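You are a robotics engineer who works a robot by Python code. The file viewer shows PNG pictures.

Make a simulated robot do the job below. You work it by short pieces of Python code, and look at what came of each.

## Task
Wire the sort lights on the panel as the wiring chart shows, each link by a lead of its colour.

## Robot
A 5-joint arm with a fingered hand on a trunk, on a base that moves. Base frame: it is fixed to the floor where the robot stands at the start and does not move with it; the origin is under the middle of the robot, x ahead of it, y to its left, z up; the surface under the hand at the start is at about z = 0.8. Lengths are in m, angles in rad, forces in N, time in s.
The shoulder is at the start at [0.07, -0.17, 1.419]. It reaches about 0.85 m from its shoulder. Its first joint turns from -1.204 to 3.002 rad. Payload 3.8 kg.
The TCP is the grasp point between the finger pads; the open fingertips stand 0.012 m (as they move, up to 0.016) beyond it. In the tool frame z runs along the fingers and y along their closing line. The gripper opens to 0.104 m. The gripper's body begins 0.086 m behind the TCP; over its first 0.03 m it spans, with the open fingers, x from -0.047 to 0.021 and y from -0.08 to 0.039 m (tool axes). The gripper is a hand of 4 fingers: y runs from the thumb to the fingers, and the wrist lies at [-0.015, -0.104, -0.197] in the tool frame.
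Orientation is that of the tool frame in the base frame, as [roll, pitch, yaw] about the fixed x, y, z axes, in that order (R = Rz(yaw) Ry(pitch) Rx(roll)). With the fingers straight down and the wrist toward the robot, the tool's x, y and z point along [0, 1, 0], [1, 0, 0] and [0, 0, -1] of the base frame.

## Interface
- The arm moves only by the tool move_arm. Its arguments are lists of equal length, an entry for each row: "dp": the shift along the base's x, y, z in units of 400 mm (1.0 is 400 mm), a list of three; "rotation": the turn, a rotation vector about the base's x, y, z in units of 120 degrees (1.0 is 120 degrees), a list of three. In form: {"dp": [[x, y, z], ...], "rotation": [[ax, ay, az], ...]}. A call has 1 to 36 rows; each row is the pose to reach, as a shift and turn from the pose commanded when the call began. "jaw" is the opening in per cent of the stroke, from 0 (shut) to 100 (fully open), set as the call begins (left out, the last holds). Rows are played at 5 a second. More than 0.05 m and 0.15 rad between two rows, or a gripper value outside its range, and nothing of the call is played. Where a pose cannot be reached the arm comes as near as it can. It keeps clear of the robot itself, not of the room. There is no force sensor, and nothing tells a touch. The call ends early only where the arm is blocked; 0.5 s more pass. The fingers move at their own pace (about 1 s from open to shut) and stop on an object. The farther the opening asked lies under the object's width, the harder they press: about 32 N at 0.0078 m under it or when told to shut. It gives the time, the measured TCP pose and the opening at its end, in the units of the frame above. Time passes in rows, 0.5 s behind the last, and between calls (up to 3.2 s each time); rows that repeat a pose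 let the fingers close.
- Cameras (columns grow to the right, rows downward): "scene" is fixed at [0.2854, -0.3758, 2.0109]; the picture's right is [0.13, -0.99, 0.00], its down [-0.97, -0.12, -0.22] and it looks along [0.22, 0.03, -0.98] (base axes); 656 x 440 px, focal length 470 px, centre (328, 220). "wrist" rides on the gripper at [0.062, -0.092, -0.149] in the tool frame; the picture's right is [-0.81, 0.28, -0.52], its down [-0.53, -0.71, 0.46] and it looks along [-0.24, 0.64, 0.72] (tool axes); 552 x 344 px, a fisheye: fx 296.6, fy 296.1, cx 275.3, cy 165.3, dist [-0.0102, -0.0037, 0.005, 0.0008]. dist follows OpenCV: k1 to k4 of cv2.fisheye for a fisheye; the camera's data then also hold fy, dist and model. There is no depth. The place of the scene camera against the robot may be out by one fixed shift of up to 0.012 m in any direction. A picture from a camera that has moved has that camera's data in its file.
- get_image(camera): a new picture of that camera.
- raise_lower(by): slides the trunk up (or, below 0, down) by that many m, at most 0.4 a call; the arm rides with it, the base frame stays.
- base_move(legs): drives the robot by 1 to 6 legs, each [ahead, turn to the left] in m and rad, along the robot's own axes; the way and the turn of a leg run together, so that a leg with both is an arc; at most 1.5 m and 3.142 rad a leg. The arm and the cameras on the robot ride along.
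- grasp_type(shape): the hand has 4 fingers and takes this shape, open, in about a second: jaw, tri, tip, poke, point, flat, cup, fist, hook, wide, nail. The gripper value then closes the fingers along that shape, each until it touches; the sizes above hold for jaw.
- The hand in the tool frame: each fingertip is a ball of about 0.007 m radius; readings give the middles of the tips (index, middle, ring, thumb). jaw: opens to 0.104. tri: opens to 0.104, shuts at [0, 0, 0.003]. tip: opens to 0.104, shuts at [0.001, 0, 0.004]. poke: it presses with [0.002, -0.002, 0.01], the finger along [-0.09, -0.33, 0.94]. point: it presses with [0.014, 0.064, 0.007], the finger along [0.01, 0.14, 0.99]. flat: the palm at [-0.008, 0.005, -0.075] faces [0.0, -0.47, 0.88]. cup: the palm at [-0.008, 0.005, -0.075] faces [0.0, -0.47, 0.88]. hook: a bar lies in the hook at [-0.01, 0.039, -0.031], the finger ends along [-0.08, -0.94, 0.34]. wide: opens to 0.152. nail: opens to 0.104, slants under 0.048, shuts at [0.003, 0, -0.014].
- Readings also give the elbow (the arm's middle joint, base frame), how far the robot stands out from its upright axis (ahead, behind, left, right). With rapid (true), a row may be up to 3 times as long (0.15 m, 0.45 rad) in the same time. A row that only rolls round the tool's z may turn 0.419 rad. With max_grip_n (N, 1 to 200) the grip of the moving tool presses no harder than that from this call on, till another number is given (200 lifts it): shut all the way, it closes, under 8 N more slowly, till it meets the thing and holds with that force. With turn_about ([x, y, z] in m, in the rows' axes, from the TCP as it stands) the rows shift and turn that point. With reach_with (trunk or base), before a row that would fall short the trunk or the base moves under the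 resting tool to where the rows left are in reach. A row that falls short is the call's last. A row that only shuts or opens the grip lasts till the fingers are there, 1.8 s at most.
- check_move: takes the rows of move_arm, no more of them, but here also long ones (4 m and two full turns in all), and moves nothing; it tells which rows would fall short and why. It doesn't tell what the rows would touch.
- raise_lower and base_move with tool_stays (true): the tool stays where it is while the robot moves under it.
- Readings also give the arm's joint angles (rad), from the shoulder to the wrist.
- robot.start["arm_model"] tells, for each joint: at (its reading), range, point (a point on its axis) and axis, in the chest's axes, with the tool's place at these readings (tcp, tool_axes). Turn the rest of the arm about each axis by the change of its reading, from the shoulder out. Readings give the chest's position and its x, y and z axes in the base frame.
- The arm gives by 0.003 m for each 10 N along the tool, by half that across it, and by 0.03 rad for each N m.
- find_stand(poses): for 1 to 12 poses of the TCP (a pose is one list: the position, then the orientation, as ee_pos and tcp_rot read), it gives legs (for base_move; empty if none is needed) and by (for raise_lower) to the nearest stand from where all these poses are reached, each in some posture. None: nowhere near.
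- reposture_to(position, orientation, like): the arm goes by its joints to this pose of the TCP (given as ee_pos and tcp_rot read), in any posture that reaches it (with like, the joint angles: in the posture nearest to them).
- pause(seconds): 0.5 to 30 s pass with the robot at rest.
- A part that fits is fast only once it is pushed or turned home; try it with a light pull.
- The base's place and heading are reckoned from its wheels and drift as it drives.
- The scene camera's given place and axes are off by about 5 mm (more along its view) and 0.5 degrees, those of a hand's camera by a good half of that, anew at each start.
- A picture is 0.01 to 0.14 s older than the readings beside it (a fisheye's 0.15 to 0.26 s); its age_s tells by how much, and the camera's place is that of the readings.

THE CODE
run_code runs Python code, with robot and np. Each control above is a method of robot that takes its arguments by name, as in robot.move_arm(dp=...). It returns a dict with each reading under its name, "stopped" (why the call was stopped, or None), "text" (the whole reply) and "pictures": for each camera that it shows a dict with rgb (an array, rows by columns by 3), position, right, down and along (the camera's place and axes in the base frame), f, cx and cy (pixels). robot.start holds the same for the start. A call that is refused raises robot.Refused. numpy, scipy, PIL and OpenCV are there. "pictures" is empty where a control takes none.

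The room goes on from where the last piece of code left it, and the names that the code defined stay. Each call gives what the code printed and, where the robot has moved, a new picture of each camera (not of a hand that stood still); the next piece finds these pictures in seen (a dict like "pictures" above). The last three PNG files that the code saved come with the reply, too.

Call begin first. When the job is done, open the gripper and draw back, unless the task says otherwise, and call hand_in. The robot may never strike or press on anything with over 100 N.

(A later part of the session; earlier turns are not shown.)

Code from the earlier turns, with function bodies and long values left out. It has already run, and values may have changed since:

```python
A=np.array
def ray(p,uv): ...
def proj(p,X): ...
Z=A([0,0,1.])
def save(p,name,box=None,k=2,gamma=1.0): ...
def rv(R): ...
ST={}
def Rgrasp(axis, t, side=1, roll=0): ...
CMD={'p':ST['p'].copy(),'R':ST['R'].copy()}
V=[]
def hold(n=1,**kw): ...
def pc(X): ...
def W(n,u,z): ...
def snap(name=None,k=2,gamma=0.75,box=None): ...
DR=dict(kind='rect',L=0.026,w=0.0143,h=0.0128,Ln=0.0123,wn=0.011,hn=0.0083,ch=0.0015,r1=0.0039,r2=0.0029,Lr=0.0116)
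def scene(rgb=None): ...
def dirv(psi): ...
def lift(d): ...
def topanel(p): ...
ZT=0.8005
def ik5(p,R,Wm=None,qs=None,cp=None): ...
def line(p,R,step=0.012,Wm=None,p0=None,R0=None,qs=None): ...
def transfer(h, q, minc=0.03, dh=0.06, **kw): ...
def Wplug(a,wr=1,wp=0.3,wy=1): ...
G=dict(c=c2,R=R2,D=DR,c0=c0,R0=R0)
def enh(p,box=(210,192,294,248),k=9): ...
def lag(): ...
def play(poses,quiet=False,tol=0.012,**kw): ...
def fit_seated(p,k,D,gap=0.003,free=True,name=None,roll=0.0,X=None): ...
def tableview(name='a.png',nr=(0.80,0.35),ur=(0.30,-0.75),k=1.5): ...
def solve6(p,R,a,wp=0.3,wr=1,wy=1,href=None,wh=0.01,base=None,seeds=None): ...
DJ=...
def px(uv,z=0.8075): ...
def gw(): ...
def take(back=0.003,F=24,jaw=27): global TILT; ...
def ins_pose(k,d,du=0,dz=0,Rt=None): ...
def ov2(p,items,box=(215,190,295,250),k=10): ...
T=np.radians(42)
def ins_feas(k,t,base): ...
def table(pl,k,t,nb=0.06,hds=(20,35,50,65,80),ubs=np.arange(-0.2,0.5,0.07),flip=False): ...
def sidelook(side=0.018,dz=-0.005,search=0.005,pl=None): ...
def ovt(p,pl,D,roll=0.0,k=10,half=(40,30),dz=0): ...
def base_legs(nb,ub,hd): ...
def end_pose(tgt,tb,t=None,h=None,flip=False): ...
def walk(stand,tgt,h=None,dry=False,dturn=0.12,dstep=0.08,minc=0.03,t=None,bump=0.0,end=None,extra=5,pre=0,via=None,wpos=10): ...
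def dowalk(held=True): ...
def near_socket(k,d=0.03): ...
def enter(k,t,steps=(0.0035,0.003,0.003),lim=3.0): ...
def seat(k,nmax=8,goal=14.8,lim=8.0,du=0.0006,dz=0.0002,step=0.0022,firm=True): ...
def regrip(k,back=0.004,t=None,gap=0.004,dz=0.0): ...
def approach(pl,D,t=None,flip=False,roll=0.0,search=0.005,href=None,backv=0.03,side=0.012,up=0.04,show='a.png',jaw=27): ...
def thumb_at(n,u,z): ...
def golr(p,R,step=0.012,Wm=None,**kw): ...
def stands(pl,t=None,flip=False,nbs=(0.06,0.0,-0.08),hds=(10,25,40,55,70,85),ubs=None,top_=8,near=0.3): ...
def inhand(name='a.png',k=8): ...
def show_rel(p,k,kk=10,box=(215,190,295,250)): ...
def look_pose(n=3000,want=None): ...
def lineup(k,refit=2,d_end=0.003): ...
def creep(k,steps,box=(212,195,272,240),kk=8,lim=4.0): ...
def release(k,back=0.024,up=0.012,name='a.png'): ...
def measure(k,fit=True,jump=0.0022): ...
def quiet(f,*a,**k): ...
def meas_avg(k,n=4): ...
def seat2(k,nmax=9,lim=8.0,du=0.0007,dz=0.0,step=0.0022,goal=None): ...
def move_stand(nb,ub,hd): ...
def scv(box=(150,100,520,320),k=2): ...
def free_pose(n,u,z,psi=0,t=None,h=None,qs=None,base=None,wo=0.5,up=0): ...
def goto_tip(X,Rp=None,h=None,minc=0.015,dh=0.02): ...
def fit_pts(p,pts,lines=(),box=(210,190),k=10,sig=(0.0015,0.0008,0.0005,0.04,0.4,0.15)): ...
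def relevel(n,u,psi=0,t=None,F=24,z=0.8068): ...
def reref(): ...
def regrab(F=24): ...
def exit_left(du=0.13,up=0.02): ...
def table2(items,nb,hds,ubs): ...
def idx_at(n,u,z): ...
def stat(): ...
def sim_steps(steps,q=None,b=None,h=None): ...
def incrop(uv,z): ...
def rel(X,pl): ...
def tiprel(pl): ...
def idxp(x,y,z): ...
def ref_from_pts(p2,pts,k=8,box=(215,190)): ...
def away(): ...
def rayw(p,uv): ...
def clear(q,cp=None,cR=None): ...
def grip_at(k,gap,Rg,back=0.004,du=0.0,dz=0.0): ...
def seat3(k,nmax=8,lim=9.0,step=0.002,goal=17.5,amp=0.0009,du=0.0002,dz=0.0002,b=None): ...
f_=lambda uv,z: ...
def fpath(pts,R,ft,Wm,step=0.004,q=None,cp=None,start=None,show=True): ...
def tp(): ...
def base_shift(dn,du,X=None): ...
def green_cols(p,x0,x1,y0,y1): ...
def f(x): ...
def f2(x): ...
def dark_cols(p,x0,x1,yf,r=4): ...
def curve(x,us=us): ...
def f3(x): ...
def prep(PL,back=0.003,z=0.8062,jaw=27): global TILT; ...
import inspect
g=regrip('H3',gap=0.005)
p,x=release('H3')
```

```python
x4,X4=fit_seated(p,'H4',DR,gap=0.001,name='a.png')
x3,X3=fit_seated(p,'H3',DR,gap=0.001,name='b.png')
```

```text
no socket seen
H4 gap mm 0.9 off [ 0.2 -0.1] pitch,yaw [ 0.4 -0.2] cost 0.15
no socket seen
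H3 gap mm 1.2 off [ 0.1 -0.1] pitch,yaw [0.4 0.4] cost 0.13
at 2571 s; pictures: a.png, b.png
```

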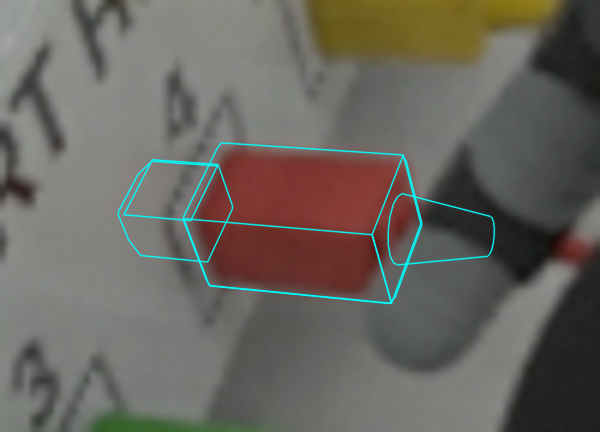

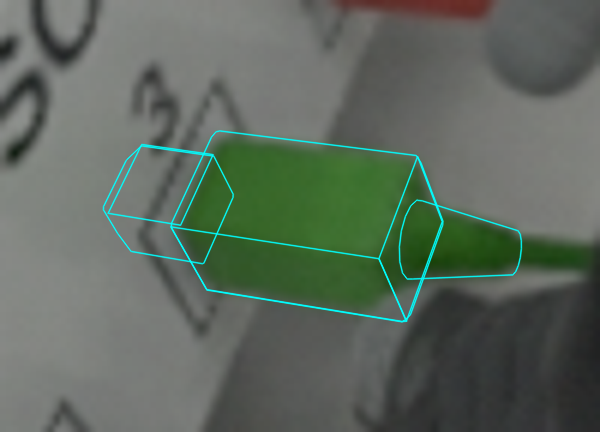

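```python
print(away()); stat(); sc=tableview('a.png',nr=(0.80,0.35),ur=(0.36,-0.50),k=1.6)
```

```text
True
tool [0.448 0.17  1.109] base [0.059 0.045 1.449] 45.6 gw 0.0271
at 2583 s; pictures: scene, wrist, a.png
```

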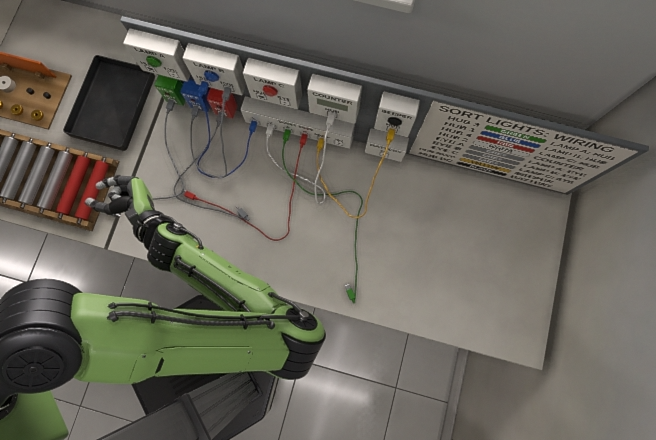

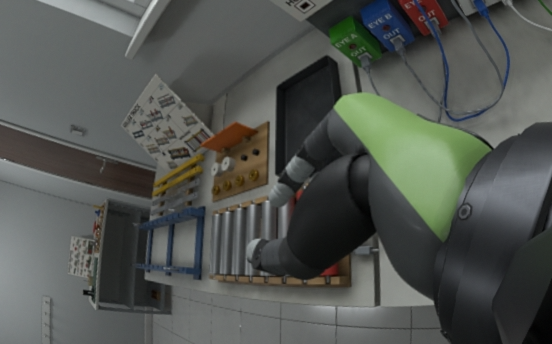

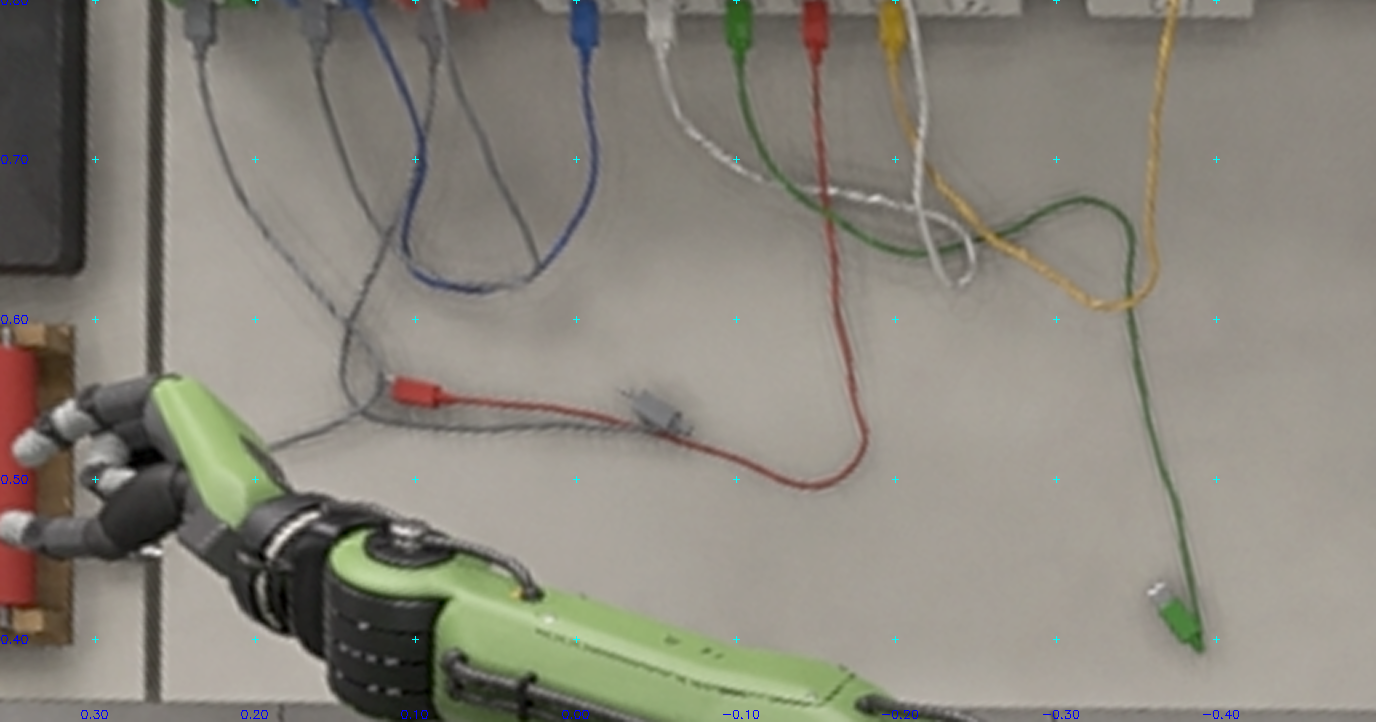

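```python
sc=tableview('a.png',nr=(0.66,0.44),ur=(0.32,-0.22),k=2.5)
table((0.543,-0.05,55),'LCe',T,nb=0.06,hds=(15,25,35,45),ubs=np.arange(0.05,0.45,0.08))
```

```text
15 0.05 - | h 1.18 q [0.69, 0.4, 1.85, -1.88, 1.77] e [17, 1, 16]
15 0.13 h 1.40 q [-0.33, 0.37, 1.45, -0.21, 1.42] e [0, 0, 0] | h 1.17 q [0.66, 0.56, 1.84, -1.86, 1.78] e [10, 0, 10]
15 0.21 h 1.33 q [-0.5, 0.7, 1.65, -0.27, 1.76] e [0, 0, 0] | h 1.17 q [0.63, 0.71, 1.77, -1.8, 1.79] e [4, 0, 4]
15 0.29 h 1.33 q [-0.53, 0.84, 1.46, -0.04, 1.9] e [0, 0, 0] | h 1.27 q [0.38, 0.81, 1.59, -1.47, 1.97] e [0, 0, 0]
15 0.37 h 1.32 q [-0.56, 0.97, 1.25, 0.18, 2.03] e [0, 0, 0] | h 1.38 q [0.29, 0.82, 1.21, -1.03, 2.04] e [0, 0, 0]
25 0.05 h 1.15 q [-0.56, 0.98, 2.46, -1.17, 2.15] e [3, 2, 1] | h 1.20 q [0.54, 0.65, 1.93, -1.96, 1.97] e [11, 1, 9]
25 0.13 h 1.48 q [-0.27, 0.4, 1.0, 0.12, 1.55] e [4, 0, 4] | h 1.18 q [0.5, 0.82, 1.9, -1.96, 1.99] e [3, 0, 3]
25 0.21 h 1.48 q [-0.26, 0.49, 0.8, 0.31, 1.63] e [2, 0, 2] | h 1.33 q [0.11, 0.9, 1.68, -1.52, 2.29] e [0, 0, 0]
25 0.29 h 1.46 q [-0.26, 0.59, 0.64, 0.46, 1.72] e [0, 0, 0] | h 1.41 q [0.0, 0.91, 1.37, -1.14, 2.37] e [0, 0, 0]
25 0.37 h 1.41 q [-0.38, 0.76, 0.66, 0.53, 1.9] e [0, 0, 0] | h 1.46 q [0.06, 0.9, 0.99, -0.79, 2.33] e [0, 0, 0]
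35 0.05 h 1.48 q [-0.35, 0.4, 1.13, -0.02, 1.68] e [10, 1, 9] | h 1.25 q [0.25, 0.88, 1.94, -1.96, 2.29] e [3, 0, 2]
35 0.13 h 1.48 q [-0.4, 0.5, 1.0, 0.15, 1.78] e [9, 1, 7] | h 1.37 q [-0.07, 0.94, 1.72, -1.59, 2.54] e [0, 0, 0]
35 0.21 h 1.48 q [-0.35, 0.56, 0.67, 0.46, 1.82] e [7, -1, 7] | h 1.44 q [-0.2, 0.96, 1.46, -1.24, 2.65] e [0, 0, 0]
35 0.29 h 1.47 q [-0.13, 0.59, 0.08, 0.81, 1.78] e [2, 0, 1] | h 1.48 q [-0.24, 0.97, 1.18, -0.95, 2.69] e [0, 0, 0]
35 0.37 h 1.42 q [-0.24, 0.71, 0.08, 0.89, 1.92] e [1, 0, 1] | h 1.48 q [-0.25, 1.01, 0.92, -0.69, 2.7] e [-2, -2, 0]
45 0.05 h 1.48 q [-0.49, 0.5, 1.17, -0.07, 1.93] e [16, 5, 10] | h 1.40 q [-0.17, 0.93, 1.72, -1.66, 2.73] e [0, 0, 0]
45 0.13 h 1.48 q [-0.54, 0.58, 0.99, 0.16, 2.01] e [15, 5, 9] | h 1.47 q [-0.32, 0.95, 1.48, -1.34, 2.85] e [0, 0, 0]
45 0.21 h 1.48 q [-0.21, 0.55, 0.08, 0.87, 1.89] e [8, -2, 9] | h 1.48 q [-0.46, 1.02, 1.35, -1.16, 2.95] e [-4, -1, 0]
45 0.29 h 1.46 q [-0.3, 0.63, 0.08, 0.82, 1.98] e [8, 4, 4] | h 1.48 q [-0.52, 1.06, 1.16, -1.01, 2.95] e [-9, 0, -1]
45 0.37 h 1.40 q [-0.44, 0.74, 0.08, 0.89, 2.13] e [9, 5, 3] | h 1.48 q [-0.53, 1.07, 0.88, -0.71, 2.95] e [-9, 0, 1]
at 2583 s; pictures: a.png
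```

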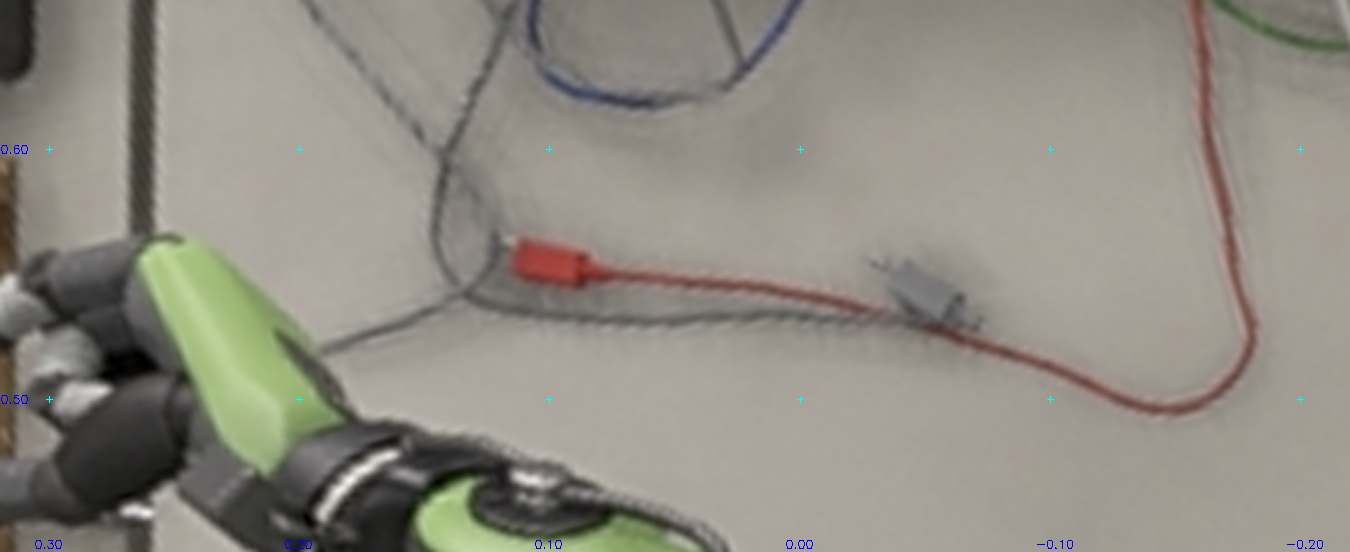

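```python
table2([(0.543,-0.05,55),(0.553,-0.061,20),(0.555,-0.07,0)],0.06,(18,24),(0.22,0.29,0.36))
```

```text
18 0.22 h 1.41 q [-0.39, 0.57, 1.27, -0.0, 1.65] e [0, 0, 0] c [0.19, 0.68] | h 1.13 q [-0.74, 1.43, 2.4, -1.47, 2.95] e [0, 1, -1] c [0.2, 0.56] | h 1.09 q [-0.28, 0.99, 2.46, -1.96, 2.54] e [0, 0, 0] c [0.22, 0.6]
18 0.29 h 1.38 q [-0.47, 0.74, 1.24, 0.09, 1.82] e [0, 0, 0] c [0.19, 0.7] | h 1.21 q [-0.84, 1.38, 2.11, -1.19, 2.95] e [2, 6, -3] c [0.21, 0.63] | h 1.17 q [-0.62, 1.19, 2.21, -1.55, 2.91] e [0, 0, 0] c [0.22, 0.64]
18 0.36 h 1.36 q [-0.51, 0.87, 1.11, 0.25, 1.96] e [0, 0, 0] c [0.19, 0.7] | h 1.27 q [-0.81, 1.25, 1.79, -0.85, 2.83] e [5, 8, -3] c [0.21, 0.7] | h 1.23 q [-0.7, 1.19, 1.93, -1.26, 2.95] e [0, 3, -1] c [0.22, 0.7]
24 0.22 h 1.48 q [-0.24, 0.49, 0.78, 0.32, 1.61] e [1, 0, 1] c [0.18, 0.69] | h 1.18 q [-0.81, 1.32, 2.29, -1.46, 2.95] e [1, 6, -3] c [0.21, 0.58] | h 1.14 q [-0.57, 1.12, 2.37, -1.82, 2.9] e [0, 0, 0] c [0.22, 0.59]
24 0.29 h 1.45 q [-0.29, 0.6, 0.73, 0.41, 1.72] e [0, 0, 0] c [0.19, 0.7] | h 1.26 q [-0.88, 1.27, 1.99, -1.13, 2.95] e [3, 10, -4] c [0.21, 0.64] | h 1.23 q [-0.7, 1.11, 2.06, -1.48, 2.95] e [0, 5, -1] c [0.22, 0.66]
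24 0.36 h 1.41 q [-0.39, 0.75, 0.73, 0.48, 1.88] e [0, 0, 0] c [0.19, 0.7] | h 1.30 q [-0.91, 1.23, 1.72, -0.83, 2.95] e [6, 11, -5] c [0.21, 0.71] | h 1.28 q [-0.73, 1.08, 1.77, -1.17, 2.95] e [1, 7, -2] c [0.22, 0.73]
at 2583 s; pictures: none, as the robot has not moved
```

```python
table2([(0.543,-0.05,55),(0.548,-0.055,40),(0.553,-0.061,25)],0.06,(0,7,14),(0.15,0.22,0.29,0.36))
```

```text
0 0.15 h 1.44 q [-0.1, 0.12, 1.2, -0.15, 1.02] e [-4, 4, -7] c [0.19, 0.71] | - | -
0 0.22 h 1.41 q [-0.15, 0.27, 1.31, -0.19, 1.15] e [-6, 4, -10] c [0.19, 0.71] | h 1.44 q [-0.08, 0.24, 1.14, -0.14, 1.28] e [0, 0, -1] c [0.19, 0.71] | -
0 0.29 h 1.11 q [-0.63, 1.62, 2.06, -0.4, 2.53] e [0, 0, 0] c [0.19, 0.58] | h 1.41 q [-0.1, 0.38, 1.18, -0.16, 1.39] e [-3, 1, -3] c [0.19, 0.71] | h 1.20 q [-0.23, 0.67, 2.02, -1.0, 1.83] e [0, 0, 0] c [0.2, 0.71]
0 0.36 h 1.14 q [-0.64, 1.53, 1.81, -0.14, 2.44] e [0, 0, 0] c [0.19, 0.65] | h 1.14 q [-0.64, 1.53, 1.95, -0.5, 2.6] e [0, 0, 0] c [0.19, 0.65] | h 1.30 q [-0.21, 0.64, 1.58, -0.57, 1.8] e [0, 0, 0] c [0.2, 0.72]
7 0.15 h 1.39 q [-0.26, 0.28, 1.49, -0.28, 1.24] e [-3, 1, -4] c [0.19, 0.69] | - | -
7 0.22 h 1.15 q [-0.63, 1.36, 2.18, -0.61, 2.35] e [0, 0, 0] c [0.19, 0.53] | h 1.22 q [-0.41, 0.74, 2.07, -0.82, 1.86] e [0, 0, 0] c [0.19, 0.62] | -
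7 0.29 h 1.21 q [-0.63, 1.22, 1.87, -0.31, 2.21] e [0, 0, 0] c [0.19, 0.61] | h 1.26 q [-0.46, 0.86, 1.82, -0.54, 1.98] e [0, 0, 0] c [0.19, 0.67] | h 1.16 q [-0.51, 1.16, 2.18, -1.07, 2.43] e [0, 0, 0] c [0.2, 0.62]
7 0.36 h 1.23 q [-0.63, 1.23, 1.62, -0.05, 2.22] e [0, 0, 0] c [0.19, 0.68] | h 1.26 q [-0.52, 1.02, 1.65, -0.33, 2.15] e [0, 0, 0] c [0.19, 0.71] | h 1.22 q [-0.55, 1.14, 1.87, -0.75, 2.43] e [2, 2, 0] c [0.2, 0.69]
14 0.15 h 1.21 q [-0.55, 0.88, 2.15, -0.72, 1.93] e [0, 0, 0] c [0.19, 0.53] | h 1.12 q [-0.46, 0.99, 2.44, -1.25, 2.18] e [0, 0, 0] c [0.19, 0.51] | -
14 0.22 h 1.31 q [-0.53, 0.78, 1.73, -0.31, 1.84] e [0, 0, 0] c [0.19, 0.62] | h 1.48 q [-0.14, 0.39, 0.89, 0.08, 1.56] e [4, 0, 4] c [0.19, 0.7] | h 1.11 q [-0.72, 1.52, 2.41, -1.35, 2.92] e [0, 0, 0] c [0.2, 0.55]
14 0.29 h 1.32 q [-0.55, 0.88, 1.52, -0.09, 1.94] e [0, 0, 0] c [0.19, 0.67] | h 1.48 q [-0.08, 0.47, 0.67, 0.24, 1.6] e [1, 0, 1] c [0.19, 0.7] | h 1.20 q [-0.76, 1.37, 2.12, -1.08, 2.81] e [3, 6, -3] c [0.2, 0.61]
14 0.36 h 1.31 q [-0.57, 0.98, 1.33, 0.12, 2.04] e [0, 0, 0] c [0.19, 0.7] | h 1.43 q [-0.22, 0.63, 0.86, 0.17, 1.78] e [0, 0, 0] c [0.19, 0.71] | h 1.33 q [-0.51, 0.91, 1.52, -0.5, 2.29] e [6, 5, 2] c [0.2, 0.71]
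at 2583 s; pictures: none, as the robot has not moved
```

```python
print(move_stand(0.055,0.31,8))
pl=approach((0.543,-0.05,55),DJ,backv=0.03,jaw=30,search=0.008,href=1.24,up=0.045)
print(pl); stat()
p=V[-1]; save(enh(p,box=(130,120,370,300),k=4),'b.png',k=1)
```

```text
loc ['LAh', 'LAe', 'LCh', 'LCe'] shift mm [-2.3 -7.3  0.8] yaw deg -0.26 rms 0.07 sig [0.6 0.7 0.5 2.4]
loc ['LAh', 'LAe', 'LCh', 'LCe'] shift mm [-0.   0.   0.8] yaw deg -0.01 rms 0.07 sig [0.6 0.7 0.5 2.4]
stand [0.057 0.308 1.472] 7.6
True
h 1.222 [-0.63  1.2   1.78 -0.23  2.19] err deg [-0. -0. -0.]
plug [ 0.5409 -0.047   0.8072] 53.9 cost 0.06
(np.float64(0.5408757425370875), np.float64(-0.04699249368825665), np.float64(53.90983891826869))
tool [ 0.516 -0.071  0.857] base [0.058 0.307 1.223] 7.6 gw 0.0325
at 2605 s; pictures: scene, wrist, a.png, b.png
```

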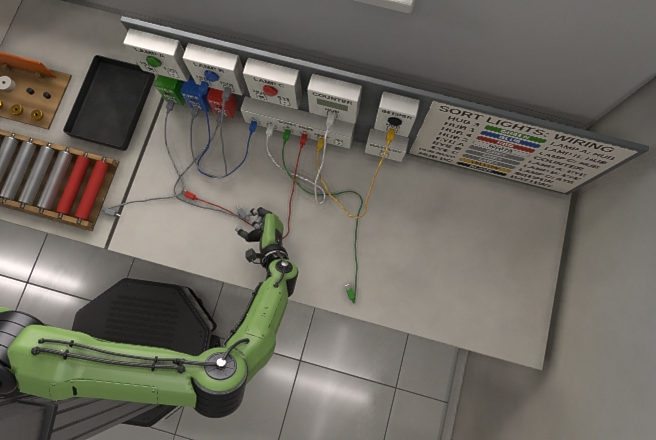

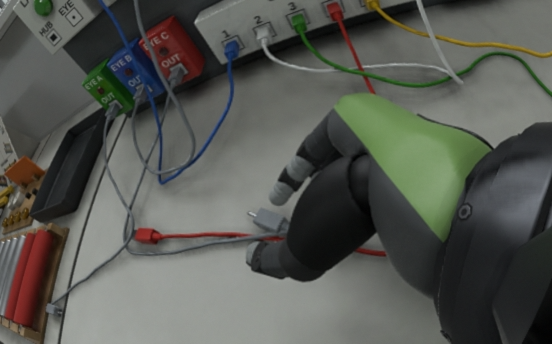

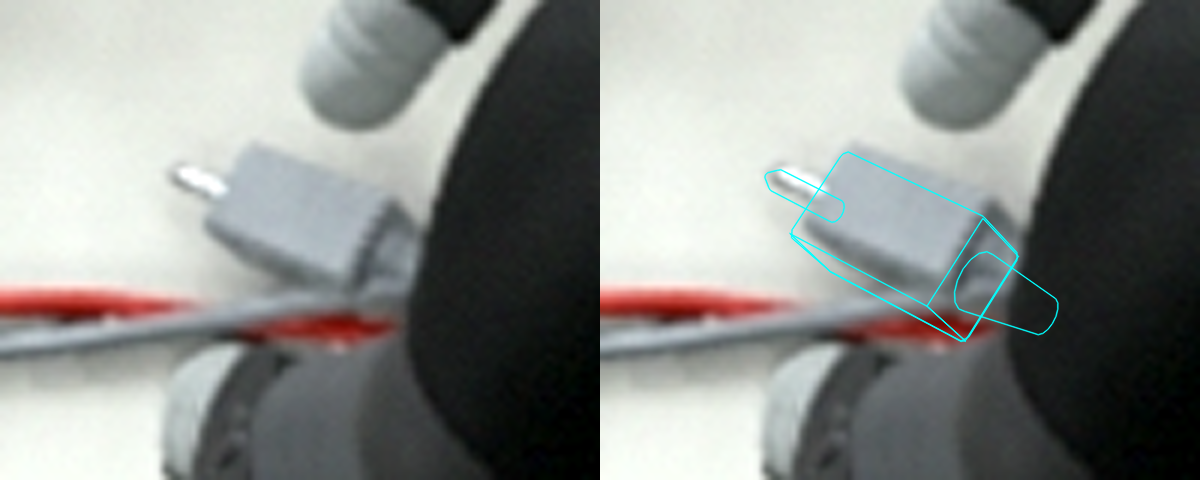

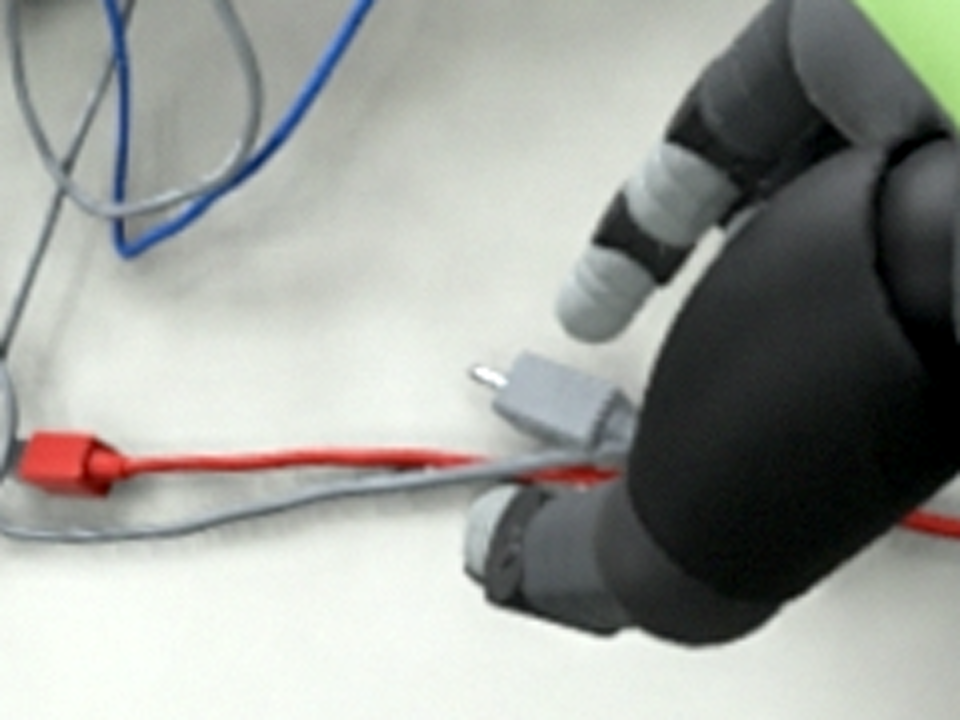

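```python
pv=topanel(p); u0=proj(pv,A([pl[0],pl[1],ZT+DJ['h']/2]))[0].astype(int); box=(u0[0]-50,u0[1]-40); print(box)
G['pl']=pl
PL=ref_from_pts(p,[('tip',(172,170)),('tff',(250,143)),('tfn',(205,222)),('trf',(390,198)),('trn',(350,285))],k=6,box=A(box))
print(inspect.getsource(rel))
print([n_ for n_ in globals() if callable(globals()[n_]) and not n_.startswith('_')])
```

```text
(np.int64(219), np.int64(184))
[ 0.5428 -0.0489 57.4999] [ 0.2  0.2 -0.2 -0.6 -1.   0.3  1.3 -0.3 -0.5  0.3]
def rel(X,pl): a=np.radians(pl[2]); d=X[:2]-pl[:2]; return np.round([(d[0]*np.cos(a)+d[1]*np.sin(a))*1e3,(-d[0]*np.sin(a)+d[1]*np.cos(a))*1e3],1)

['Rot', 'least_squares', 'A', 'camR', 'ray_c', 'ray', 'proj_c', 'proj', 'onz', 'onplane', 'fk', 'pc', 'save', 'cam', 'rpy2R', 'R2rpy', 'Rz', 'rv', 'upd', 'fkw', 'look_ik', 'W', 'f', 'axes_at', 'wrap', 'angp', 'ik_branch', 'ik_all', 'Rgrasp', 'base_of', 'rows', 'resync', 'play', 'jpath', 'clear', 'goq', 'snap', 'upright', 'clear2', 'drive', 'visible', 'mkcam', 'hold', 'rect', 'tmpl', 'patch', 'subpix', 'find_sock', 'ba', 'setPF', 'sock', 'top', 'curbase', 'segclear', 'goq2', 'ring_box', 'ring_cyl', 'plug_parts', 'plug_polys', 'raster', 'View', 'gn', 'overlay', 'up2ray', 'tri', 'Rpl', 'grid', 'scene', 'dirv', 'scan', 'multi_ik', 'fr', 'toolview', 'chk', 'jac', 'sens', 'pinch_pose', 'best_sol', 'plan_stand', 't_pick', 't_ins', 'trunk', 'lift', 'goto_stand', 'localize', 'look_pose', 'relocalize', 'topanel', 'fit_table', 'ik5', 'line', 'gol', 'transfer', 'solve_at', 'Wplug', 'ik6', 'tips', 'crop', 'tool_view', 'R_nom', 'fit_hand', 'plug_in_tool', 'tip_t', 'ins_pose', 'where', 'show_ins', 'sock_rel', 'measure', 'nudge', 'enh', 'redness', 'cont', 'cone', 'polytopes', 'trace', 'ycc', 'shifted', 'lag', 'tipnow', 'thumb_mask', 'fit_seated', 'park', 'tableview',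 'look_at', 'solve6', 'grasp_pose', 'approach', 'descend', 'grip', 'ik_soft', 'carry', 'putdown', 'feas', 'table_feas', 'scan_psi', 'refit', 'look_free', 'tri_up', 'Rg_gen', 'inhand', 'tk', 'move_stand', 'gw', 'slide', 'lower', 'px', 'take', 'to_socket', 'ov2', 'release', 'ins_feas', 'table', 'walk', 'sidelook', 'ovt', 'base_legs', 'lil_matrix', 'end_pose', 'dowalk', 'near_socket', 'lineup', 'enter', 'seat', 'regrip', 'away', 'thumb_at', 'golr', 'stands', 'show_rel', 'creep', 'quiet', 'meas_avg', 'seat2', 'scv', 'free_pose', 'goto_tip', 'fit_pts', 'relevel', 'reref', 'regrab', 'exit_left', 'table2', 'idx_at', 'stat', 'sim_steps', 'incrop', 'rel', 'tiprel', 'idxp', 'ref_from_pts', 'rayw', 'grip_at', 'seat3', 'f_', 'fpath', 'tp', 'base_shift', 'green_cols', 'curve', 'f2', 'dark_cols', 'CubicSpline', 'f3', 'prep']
at 2605 s; pictures: none, as the robot has not moved
```

```python
def bp(p,uv,z,box=(0,0),k=1):
    u_=(A(uv,float)+0.5)/k-0.5+A(box[:2]); d=ray(p,u_); d=np.ravel(d); X=p['position']+d*(z-p['position'][2])/d[2]; return pc(X)[0]
for nm,z,P_ in (('grey',0.807,[(600,457),(550,463),(500,470),(400,485),(300,505)]),('red',0.803,[(600,472),(550,475),(470,460),(400,457),(300,458)])):
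    print(nm,[rel(bp(p,u_,z,(130,120),4),A(PL)).tolist() for u_ in P_])
def plw(pl,x,y,z): a=np.radians(pl[2]); return W(pl[0]+x*np.cos(a)-y*np.sin(a),pl[1]+x*np.sin(a)+y*np.cos(a),z)
hold(3,jaw=45); ft=A(ST['r']['fingertips'][3]); print(ft,ST['r']['fingertips'][0])
for tdeg,psi in ((25,50),(30,45),(20,50)):
    a=dirv(np.radians(psi)); R=Rgrasp(a,np.radians(tdeg)); X=plw(PL,0.023,0.013,0.8095); s_=solve6(X-R@ft,R,a,href=1.25,wp=0.5,wh=0.004)
    print(tdeg,psi,None if s_ is None else (round(s_[1],3),np.round(s_[2],2),np.round(s_[3],1)))
```

```text
grey [[-12.8, 6.6], [-3.0, 11.9], [7.1, 17.6], [28.2, 30.3], [50.5, 45.6]]
red [[-12.1, 8.7], [-1.8, 13.5], [18.2, 17.9], [35.7, 24.3], [62.2, 35.8]]
[ 0.     -0.0321  0.0029] [-0.0008, 0.0297, 0.0039]
25 50 (np.float64(1.172), array([-0.91,  1.9 ,  2.  , -0.66,  2.81]), array([ 0.,  0., -0.]))
30 45 (np.float64(1.163), array([-0.85,  1.79,  2.04, -0.71,  2.79]), array([0., 0., 0.]))
20 50 (np.float64(1.19), array([-1.04,  2.07,  1.97, -0.7 ,  2.95]), array([ 0.,  0., -0.]))
at 2606 s; pictures: scene, wrist
```

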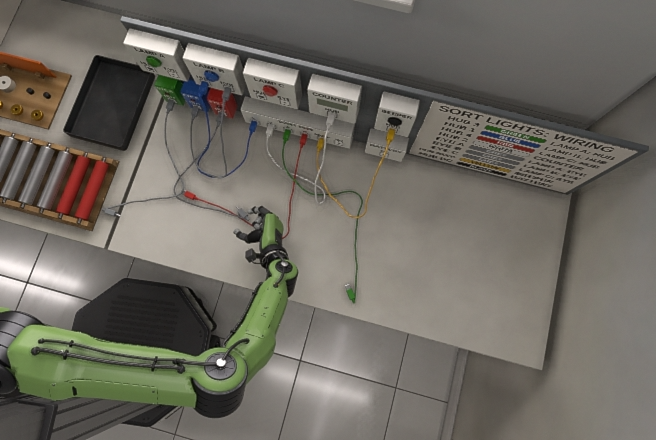

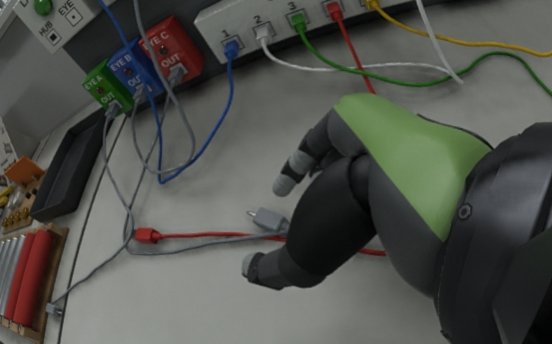

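```python
a=dirv(np.radians(48)); Rp_=Rgrasp(a,np.radians(32)); Wm=Wplug(a,1,0.5,0.3); X=plw(PL,0.023,0.0115,0.8095)
_,h,q,er=solve6(X-Rp_@ft,Rp_,a,href=1.2,wp=0.5,wh=0.004,seeds=[ST['q']]); print(h,np.round(q,2),er)
cp=ST['cp'].copy(); cp[2]=h; qa=ik5(X+0.03*Z-Rp_@ft,Rp_,qs=q,cp=cp)
print(transfer(h,qa,minc=0.02,dh=0.02)); hold(1); print(tp()); tiprel(PL)
play(fpath([X+0.012*Z],Rp_,ft,Wm)); hold(1); tiprel(PL); p=snap(); save(enh(p,box=(190,170,330,300),k=6),'a.png',k=1); save(ovt(p,PL,DJ,k=6,half=(50,40)),'b.png',k=1)
```

```text
1.1616467034821896 [-0.78  1.69  2.01 -0.62  2.67] [0. 0. 0.]
transfer too near (np.float64(0.01136638871308604), np.float64(0.17604485950137827), np.float64(0.6139826424529728), np.float64(0.3293595278458672))
False
[[ 0.5441 -0.0764  0.8479]
 [ 0.4853 -0.0622  0.8604]]
tips rel [array([-22.5, -15.9]), array([-42.1,  41.4])] z [0.8479 0.8604] gw 0.0468
[ 0.545 -0.023  0.822] [-0.49  1.06  1.9  -0.58  2.13] err 0.0004 deg [ 4. -9. -5.] thumb [ 0.545 -0.023  0.822] wrist [ 0.39 -0.06  0.96]
Traceback (most recent call last):
  File "code386", line 5, in <module>
    play(fpath([X+0.012*Z],Rp_,ft,Wm)); hold(1); tiprel(PL); p=snap(); save(enh(p,box=(190,170,330,300),k=6),'a.png',k=1); save(ovt(p,PL,DJ,k=6,half=(50,40)),'b.png',k=1)
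    ~~~~^^^^^^^^^^^^^^^^^^^^^^^^^^^^^^
  File "code61", line 6, in play
    r=upd(robot.move_arm(dp=dp,rotation=ro,**kw))
          ~~~~~~~~~~~~~~^^^^^^^^^^^^^^^^^^^^^^^^
Refused: row 1 steps farther than a row can; nothing moved
at 2607 s; pictures: scene, wrist
```

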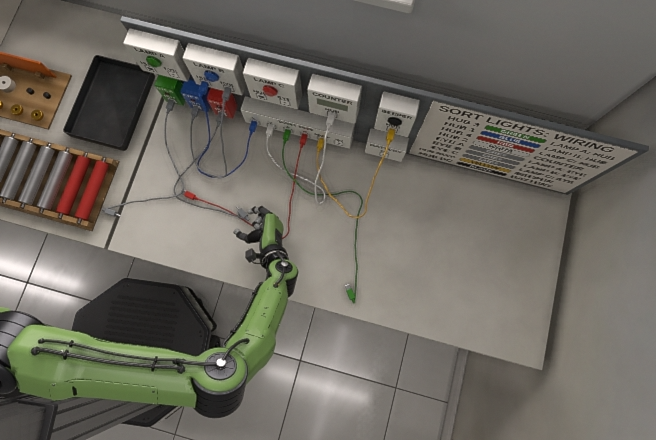

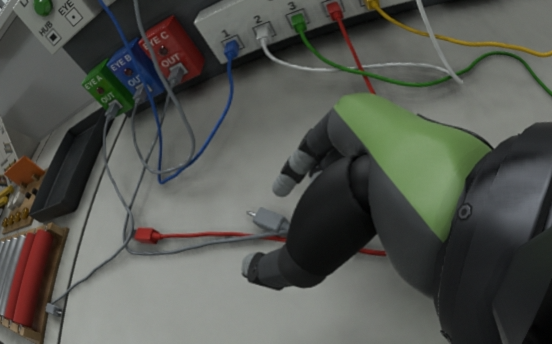

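```python
def settle(h,p,R,Wm,dh=0.02):
    # trunk to h in small steps, tool kept at or above p
    K=int(np.ceil(abs(h-ST['cp'][2])/dh)); d=(h-ST['cp'][2])/max(K,1)
    for k in range(K):
        if d>0: lift(d); ok=golr(p,R,Wm=Wm)
        else: ok=golr(p-d*Z,R,Wm=Wm); lift(d)
        if not ok: return False
    return golr(p,R,Wm=Wm)
print(settle(1.175,X+0.035*Z-Rp_@ft,Rp_,Wm)); hold(1); print(np.round(ST['q'],2),tp()); tiprel(PL)
P_=fpath([X+0.012*Z],Rp_,ft,Wm)
```

```text
Traceback (most recent call last):
  File "code387", line 6, in settle
    else: ok=golr(p-d*Z,R,Wm=Wm); lift(d)
             ~~~~^^^^^^^^^^^^^^^
  File "code147", line 4, in golr
    if gol(p,R,step,Wm,**kw): return True
       ~~~^^^^^^^^^^^^^^^^^^
  File "code36", line 37, in gol
    def gol(p,R,step=0.012,Wm=None,**kw): return play(line(p,R,step,Wm),**kw)
                                                 ~~~~^^^^^^^^^^^^^^^^^^^^^^^^
  File "code61", line 6, in play
    r=upd(robot.move_arm(dp=dp,rotation=ro,**kw))
          ~~~~~~~~~~~~~~^^^^^^^^^^^^^^^^^^^^^^^^
Refused: row 11 steps farther than a row can; nothing moved
at 2607 s; pictures: scene, wrist
```

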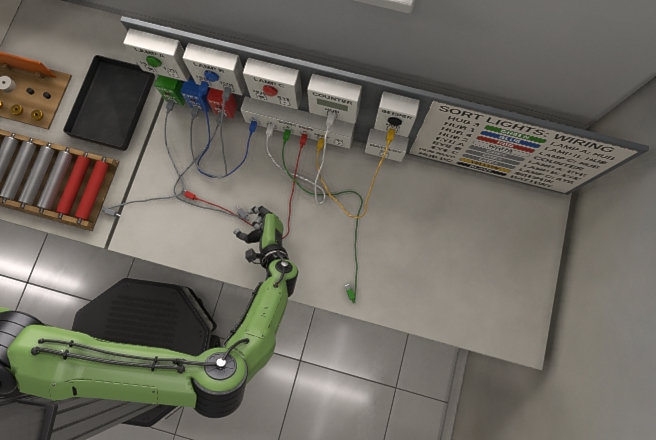

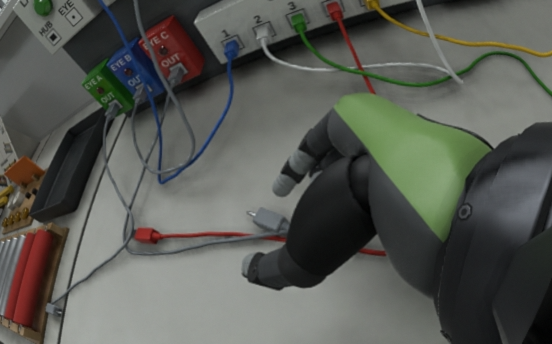

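```python
def maxstep(P):
    P=[(CMD['p'],CMD['R'])]+list(P); return round(max(np.linalg.norm(b[0]-a[0]) for a,b in zip(P,P[1:])),4),round(max(np.linalg.norm(rv(b[1]@a[1].T)) for a,b in zip(P,P[1:])),3)
a=dirv(np.radians(50)); Rp_=Rgrasp(a,np.radians(40)); Wm=Wplug(a,1,0.5,0.3); X=plw(PL,0.0235,0.0145,0.810)
L_=line(X+0.03*Z-Rp_@ft,Rp_,0.008,Wm); print(maxstep(L_))
q=ST['q']
for p_,R_ in L_: q=ik5(p_,R_,qs=q); print(np.round(q,2),np.round(pc(p_+R_@ft)[0],3),np.round(pc(p_+R_@A(ST['r']['fingertips'][0]))[0],3))
P_=fpath([X+0.012*Z,X,plw(PL,0.0235,-0.003,0.810),plw(PL,0.0205,-0.018,0.810)],Rp_,ft,Wm,q=q,start=X+0.03*Z)
```

```text
(np.float64(0.0068), np.float64(0.129))
[-0.73  1.44  1.5   0.47  2.42] [ 0.49  -0.058  0.858] [ 0.549 -0.073  0.846]
[-0.73  1.44  1.53  0.41  2.41] [ 0.496 -0.054  0.856] [ 0.554 -0.071  0.845]
[-0.72  1.44  1.57  0.34  2.4 ] [ 0.502 -0.05   0.854] [ 0.56  -0.069  0.844]
[-0.72  1.44  1.61  0.26  2.39] [ 0.508 -0.046  0.852] [ 0.566 -0.066  0.843]
[-0.71  1.44  1.65  0.16  2.39] [ 0.514 -0.042  0.849] [ 0.571 -0.065  0.842]
[-0.7   1.43  1.71  0.04  2.39] [ 0.521 -0.037  0.847] [ 0.577 -0.063  0.841]
[-0.69  1.42  1.81 -0.19  2.41] [ 0.529 -0.031  0.845] [ 0.581 -0.064  0.84 ]
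[-0.62  1.3   1.86 -0.33  2.34] [ 0.537 -0.025  0.842] [ 0.585 -0.063  0.84 ]
[-0.56  1.2   1.88 -0.42  2.26] [ 0.544 -0.021  0.84 ] [ 0.59  -0.062  0.839]
[ 0.543 -0.021  0.822] [-0.52  1.08  1.86 -0.45  2.17] err 0.0001 deg [ 2. -4. -4.] thumb [ 0.543 -0.021  0.822] wrist [ 0.38 -0.08  0.95]
[ 0.543 -0.021  0.81 ] [-0.49  1.02  1.84 -0.47  2.12] err 0.0001 deg [ 2. -4. -6.] thumb [ 0.543 -0.021  0.81 ] wrist [ 0.38 -0.07  0.94]
[ 0.558 -0.031  0.81 ] [-0.44  0.98  1.8  -0.48  2.11] err 0.0001 deg [ 3. -5. -9.] thumb [ 0.558 -0.031  0.81 ] wrist [ 0.39 -0.07  0.94]
[ 0.569 -0.041  0.81 ] [-0.4   0.96  1.76 -0.48  2.11] err 0.0001 deg [  3.  -6. -11.] thumb [ 0.569 -0.041  0.81 ] wrist [ 0.4  -0.08  0.93]
at 2607 s; pictures: none, as the robot has not moved
```

```python
print(play(L_)); hold(1); tiprel(PL)
P_=fpath([X+0.012*Z],Rp_,ft,Wm); print(maxstep(P_)); play(P_); hold(1); tiprel(PL); print(lag())
p=snap(); save(enh(p,box=(190,170,330,300),k=6),'a.png',k=1); save(ovt(p,PL,DJ,k=6,half=(50,40)),'b.png',k=1)
```

```text
True
tips rel [array([ 16. , -49.4]), array([25.6, 11.7])] z [0.8401 0.84  ] gw 0.0468
[ 0.543 -0.021  0.822] [-0.53  1.11  1.86 -0.44  2.19] err 0.0001 deg [ 2. -4. -4.] thumb [ 0.543 -0.021  0.822] wrist [ 0.38 -0.08  0.95]
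(np.float64(0.0035), np.float64(0.01))
tips rel [array([ 11.3, -47.8]), array([22.9, 12.9])] z [0.8239 0.8234] gw 0.0468
[ 1.1 -1.3  1.6]
at 2611 s; pictures: scene, wrist, a.png, b.png
```

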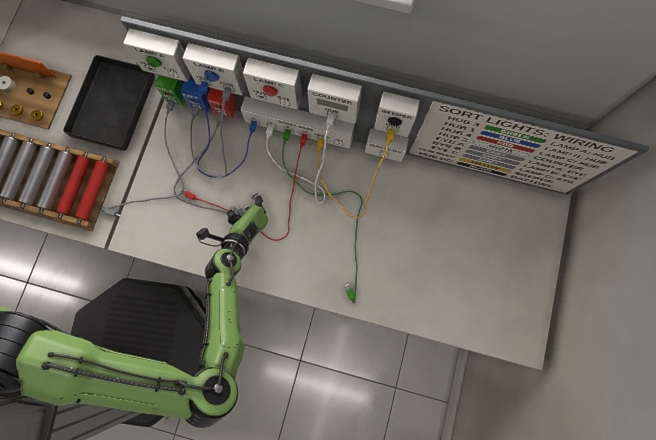

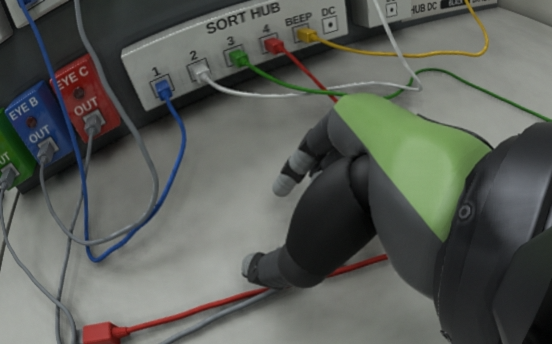

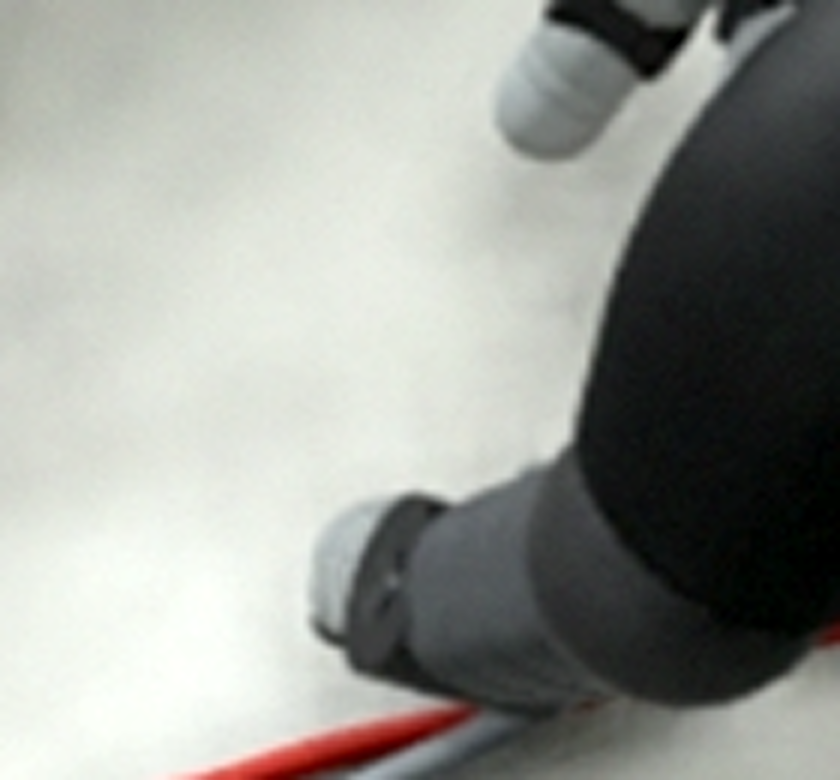

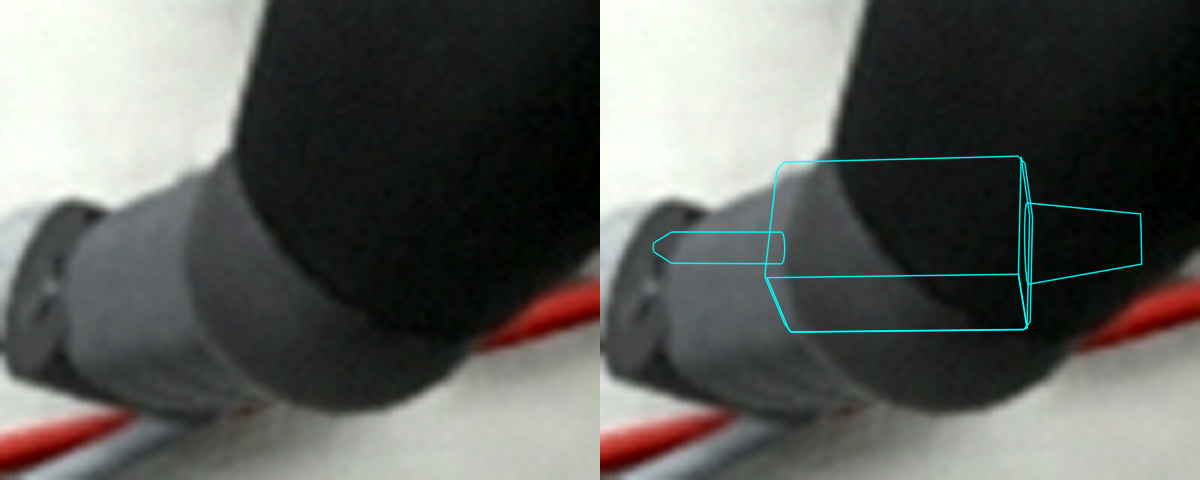

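```python
P_=fpath([plw(PL,0.0245,0.0155,0.8088)],Rp_,ft,Wm,step=0.003,show=False); play(P_); hold(1); tiprel(PL); print(lag())
P_=fpath([plw(PL,0.0245,0.0,0.8088),plw(PL,0.021,-0.016,0.8088)],Rp_,ft,Wm,step=0.003,show=False); play(P_); hold(1); tiprel(PL); print(lag())
P_=fpath([plw(PL,0.023,-0.011,0.810),plw(PL,0.023,-0.008,0.835),plw(PL,-0.015,0.025,0.845)],Rp_,ft,Wm,step=0.006,show=False); print(maxstep(P_)); play(P_); hold(1); tiprel(PL)
p=snap(); save(enh(p,box=(190,150,350,290),k=6),'a.png',k=1)
```

```text
tips rel [array([ 11.4, -44.9]), array([25.5, 14. ])] z [0.8106 0.8098] gw 0.0456
[0.6 0.6 1.3]
tips rel [array([  1.4, -76. ]), array([ 20.7, -18.6])] z [0.8107 0.8092] gw 0.0456
[ 0.8 -1.1  0.6]
(np.float64(0.0083), np.float64(0.095))
STOP? None err [ 0.0417  0.0094 -0.0071] [ 0.1001 -0.147   0.3248] ["out of reach, approached as far as the arm can: row 10 (row 10: the arm can't take that pose from this posture; short by 0.003 m and 0.052 rad)"]
tips rel [array([  0.4, -59.5]), array([9.3, 0.5])] z [0.838 0.838] gw 0.0456
at 2620 s; pictures: scene, wrist, a.png
```

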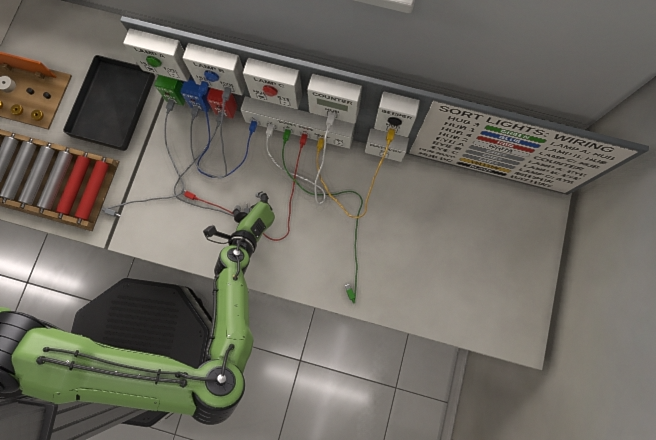

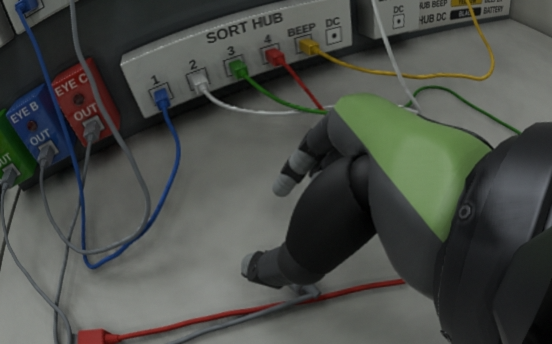

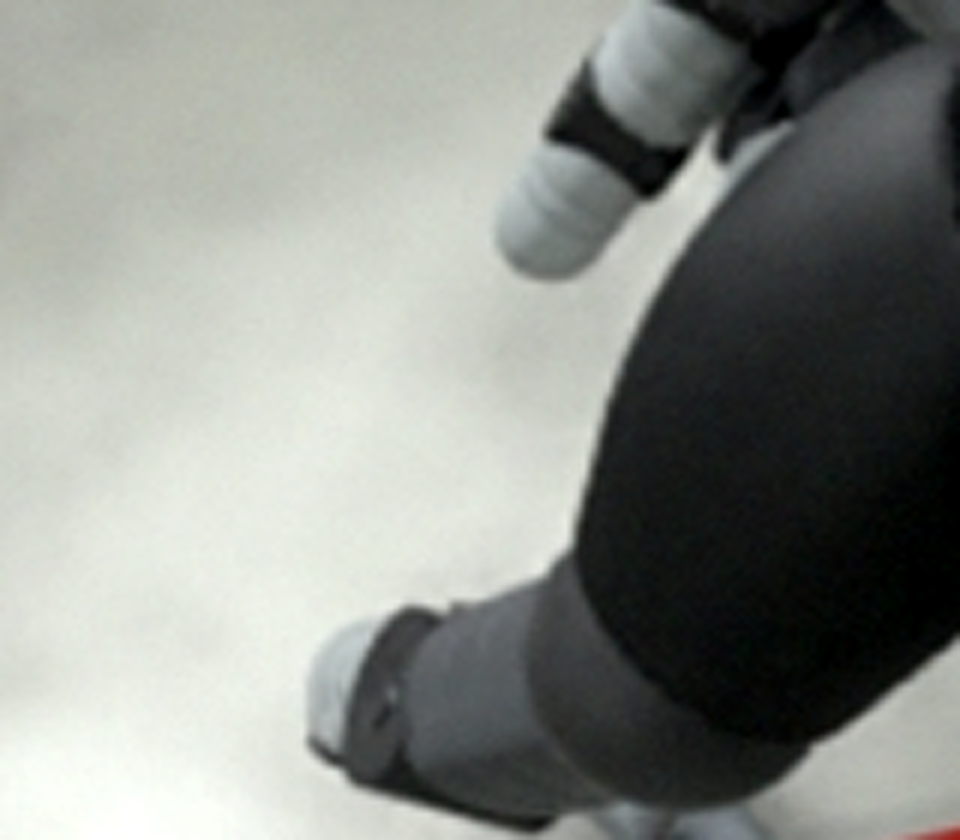

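```python
print('junction',bp(p,(313,289),0.807))
lift(0.06)
table2([(0.553,-0.060,25),(0.555,-0.064,15),(0.555,-0.068,5)],0.057,(0,4,7.6),(0.308,))
sc=scene(); stat()
p=snap(); save(enh(p,box=(190,150,350,340),k=5),'a.png',k=1)
```

```text
junction [ 0.5282 -0.0683  0.807 ]
0 0.31 h 1.22 q [-0.23, 0.67, 1.92, -0.9, 1.83] e [0, 0, 0] c [0.2, 0.72] | - | -
4 0.31 h 1.20 q [-0.36, 0.89, 2.02, -0.95, 2.1] e [0, 0, 0] c [0.2, 0.68] | h 1.15 q [-0.28, 0.89, 2.15, -1.26, 2.17] e [0, 0, 0] c [0.21, 0.68] | -
7.6 0.31 h 1.16 q [-0.61, 1.31, 2.14, -1.01, 2.62] e [0, 1, 0] c [0.2, 0.62] | h 1.15 q [-0.43, 1.07, 2.16, -1.24, 2.43] e [0, 0, 0] c [0.21, 0.65] | h 1.13 q [-0.29, 0.97, 2.22, -1.51, 2.38] e [0, 0, 0] c [0.22, 0.67]
tool [ 0.568 -0.062  0.901] base [0.057 0.306 1.281] 7.6 gw 0.0456
at 2621 s; pictures: scene, wrist, a.png
```

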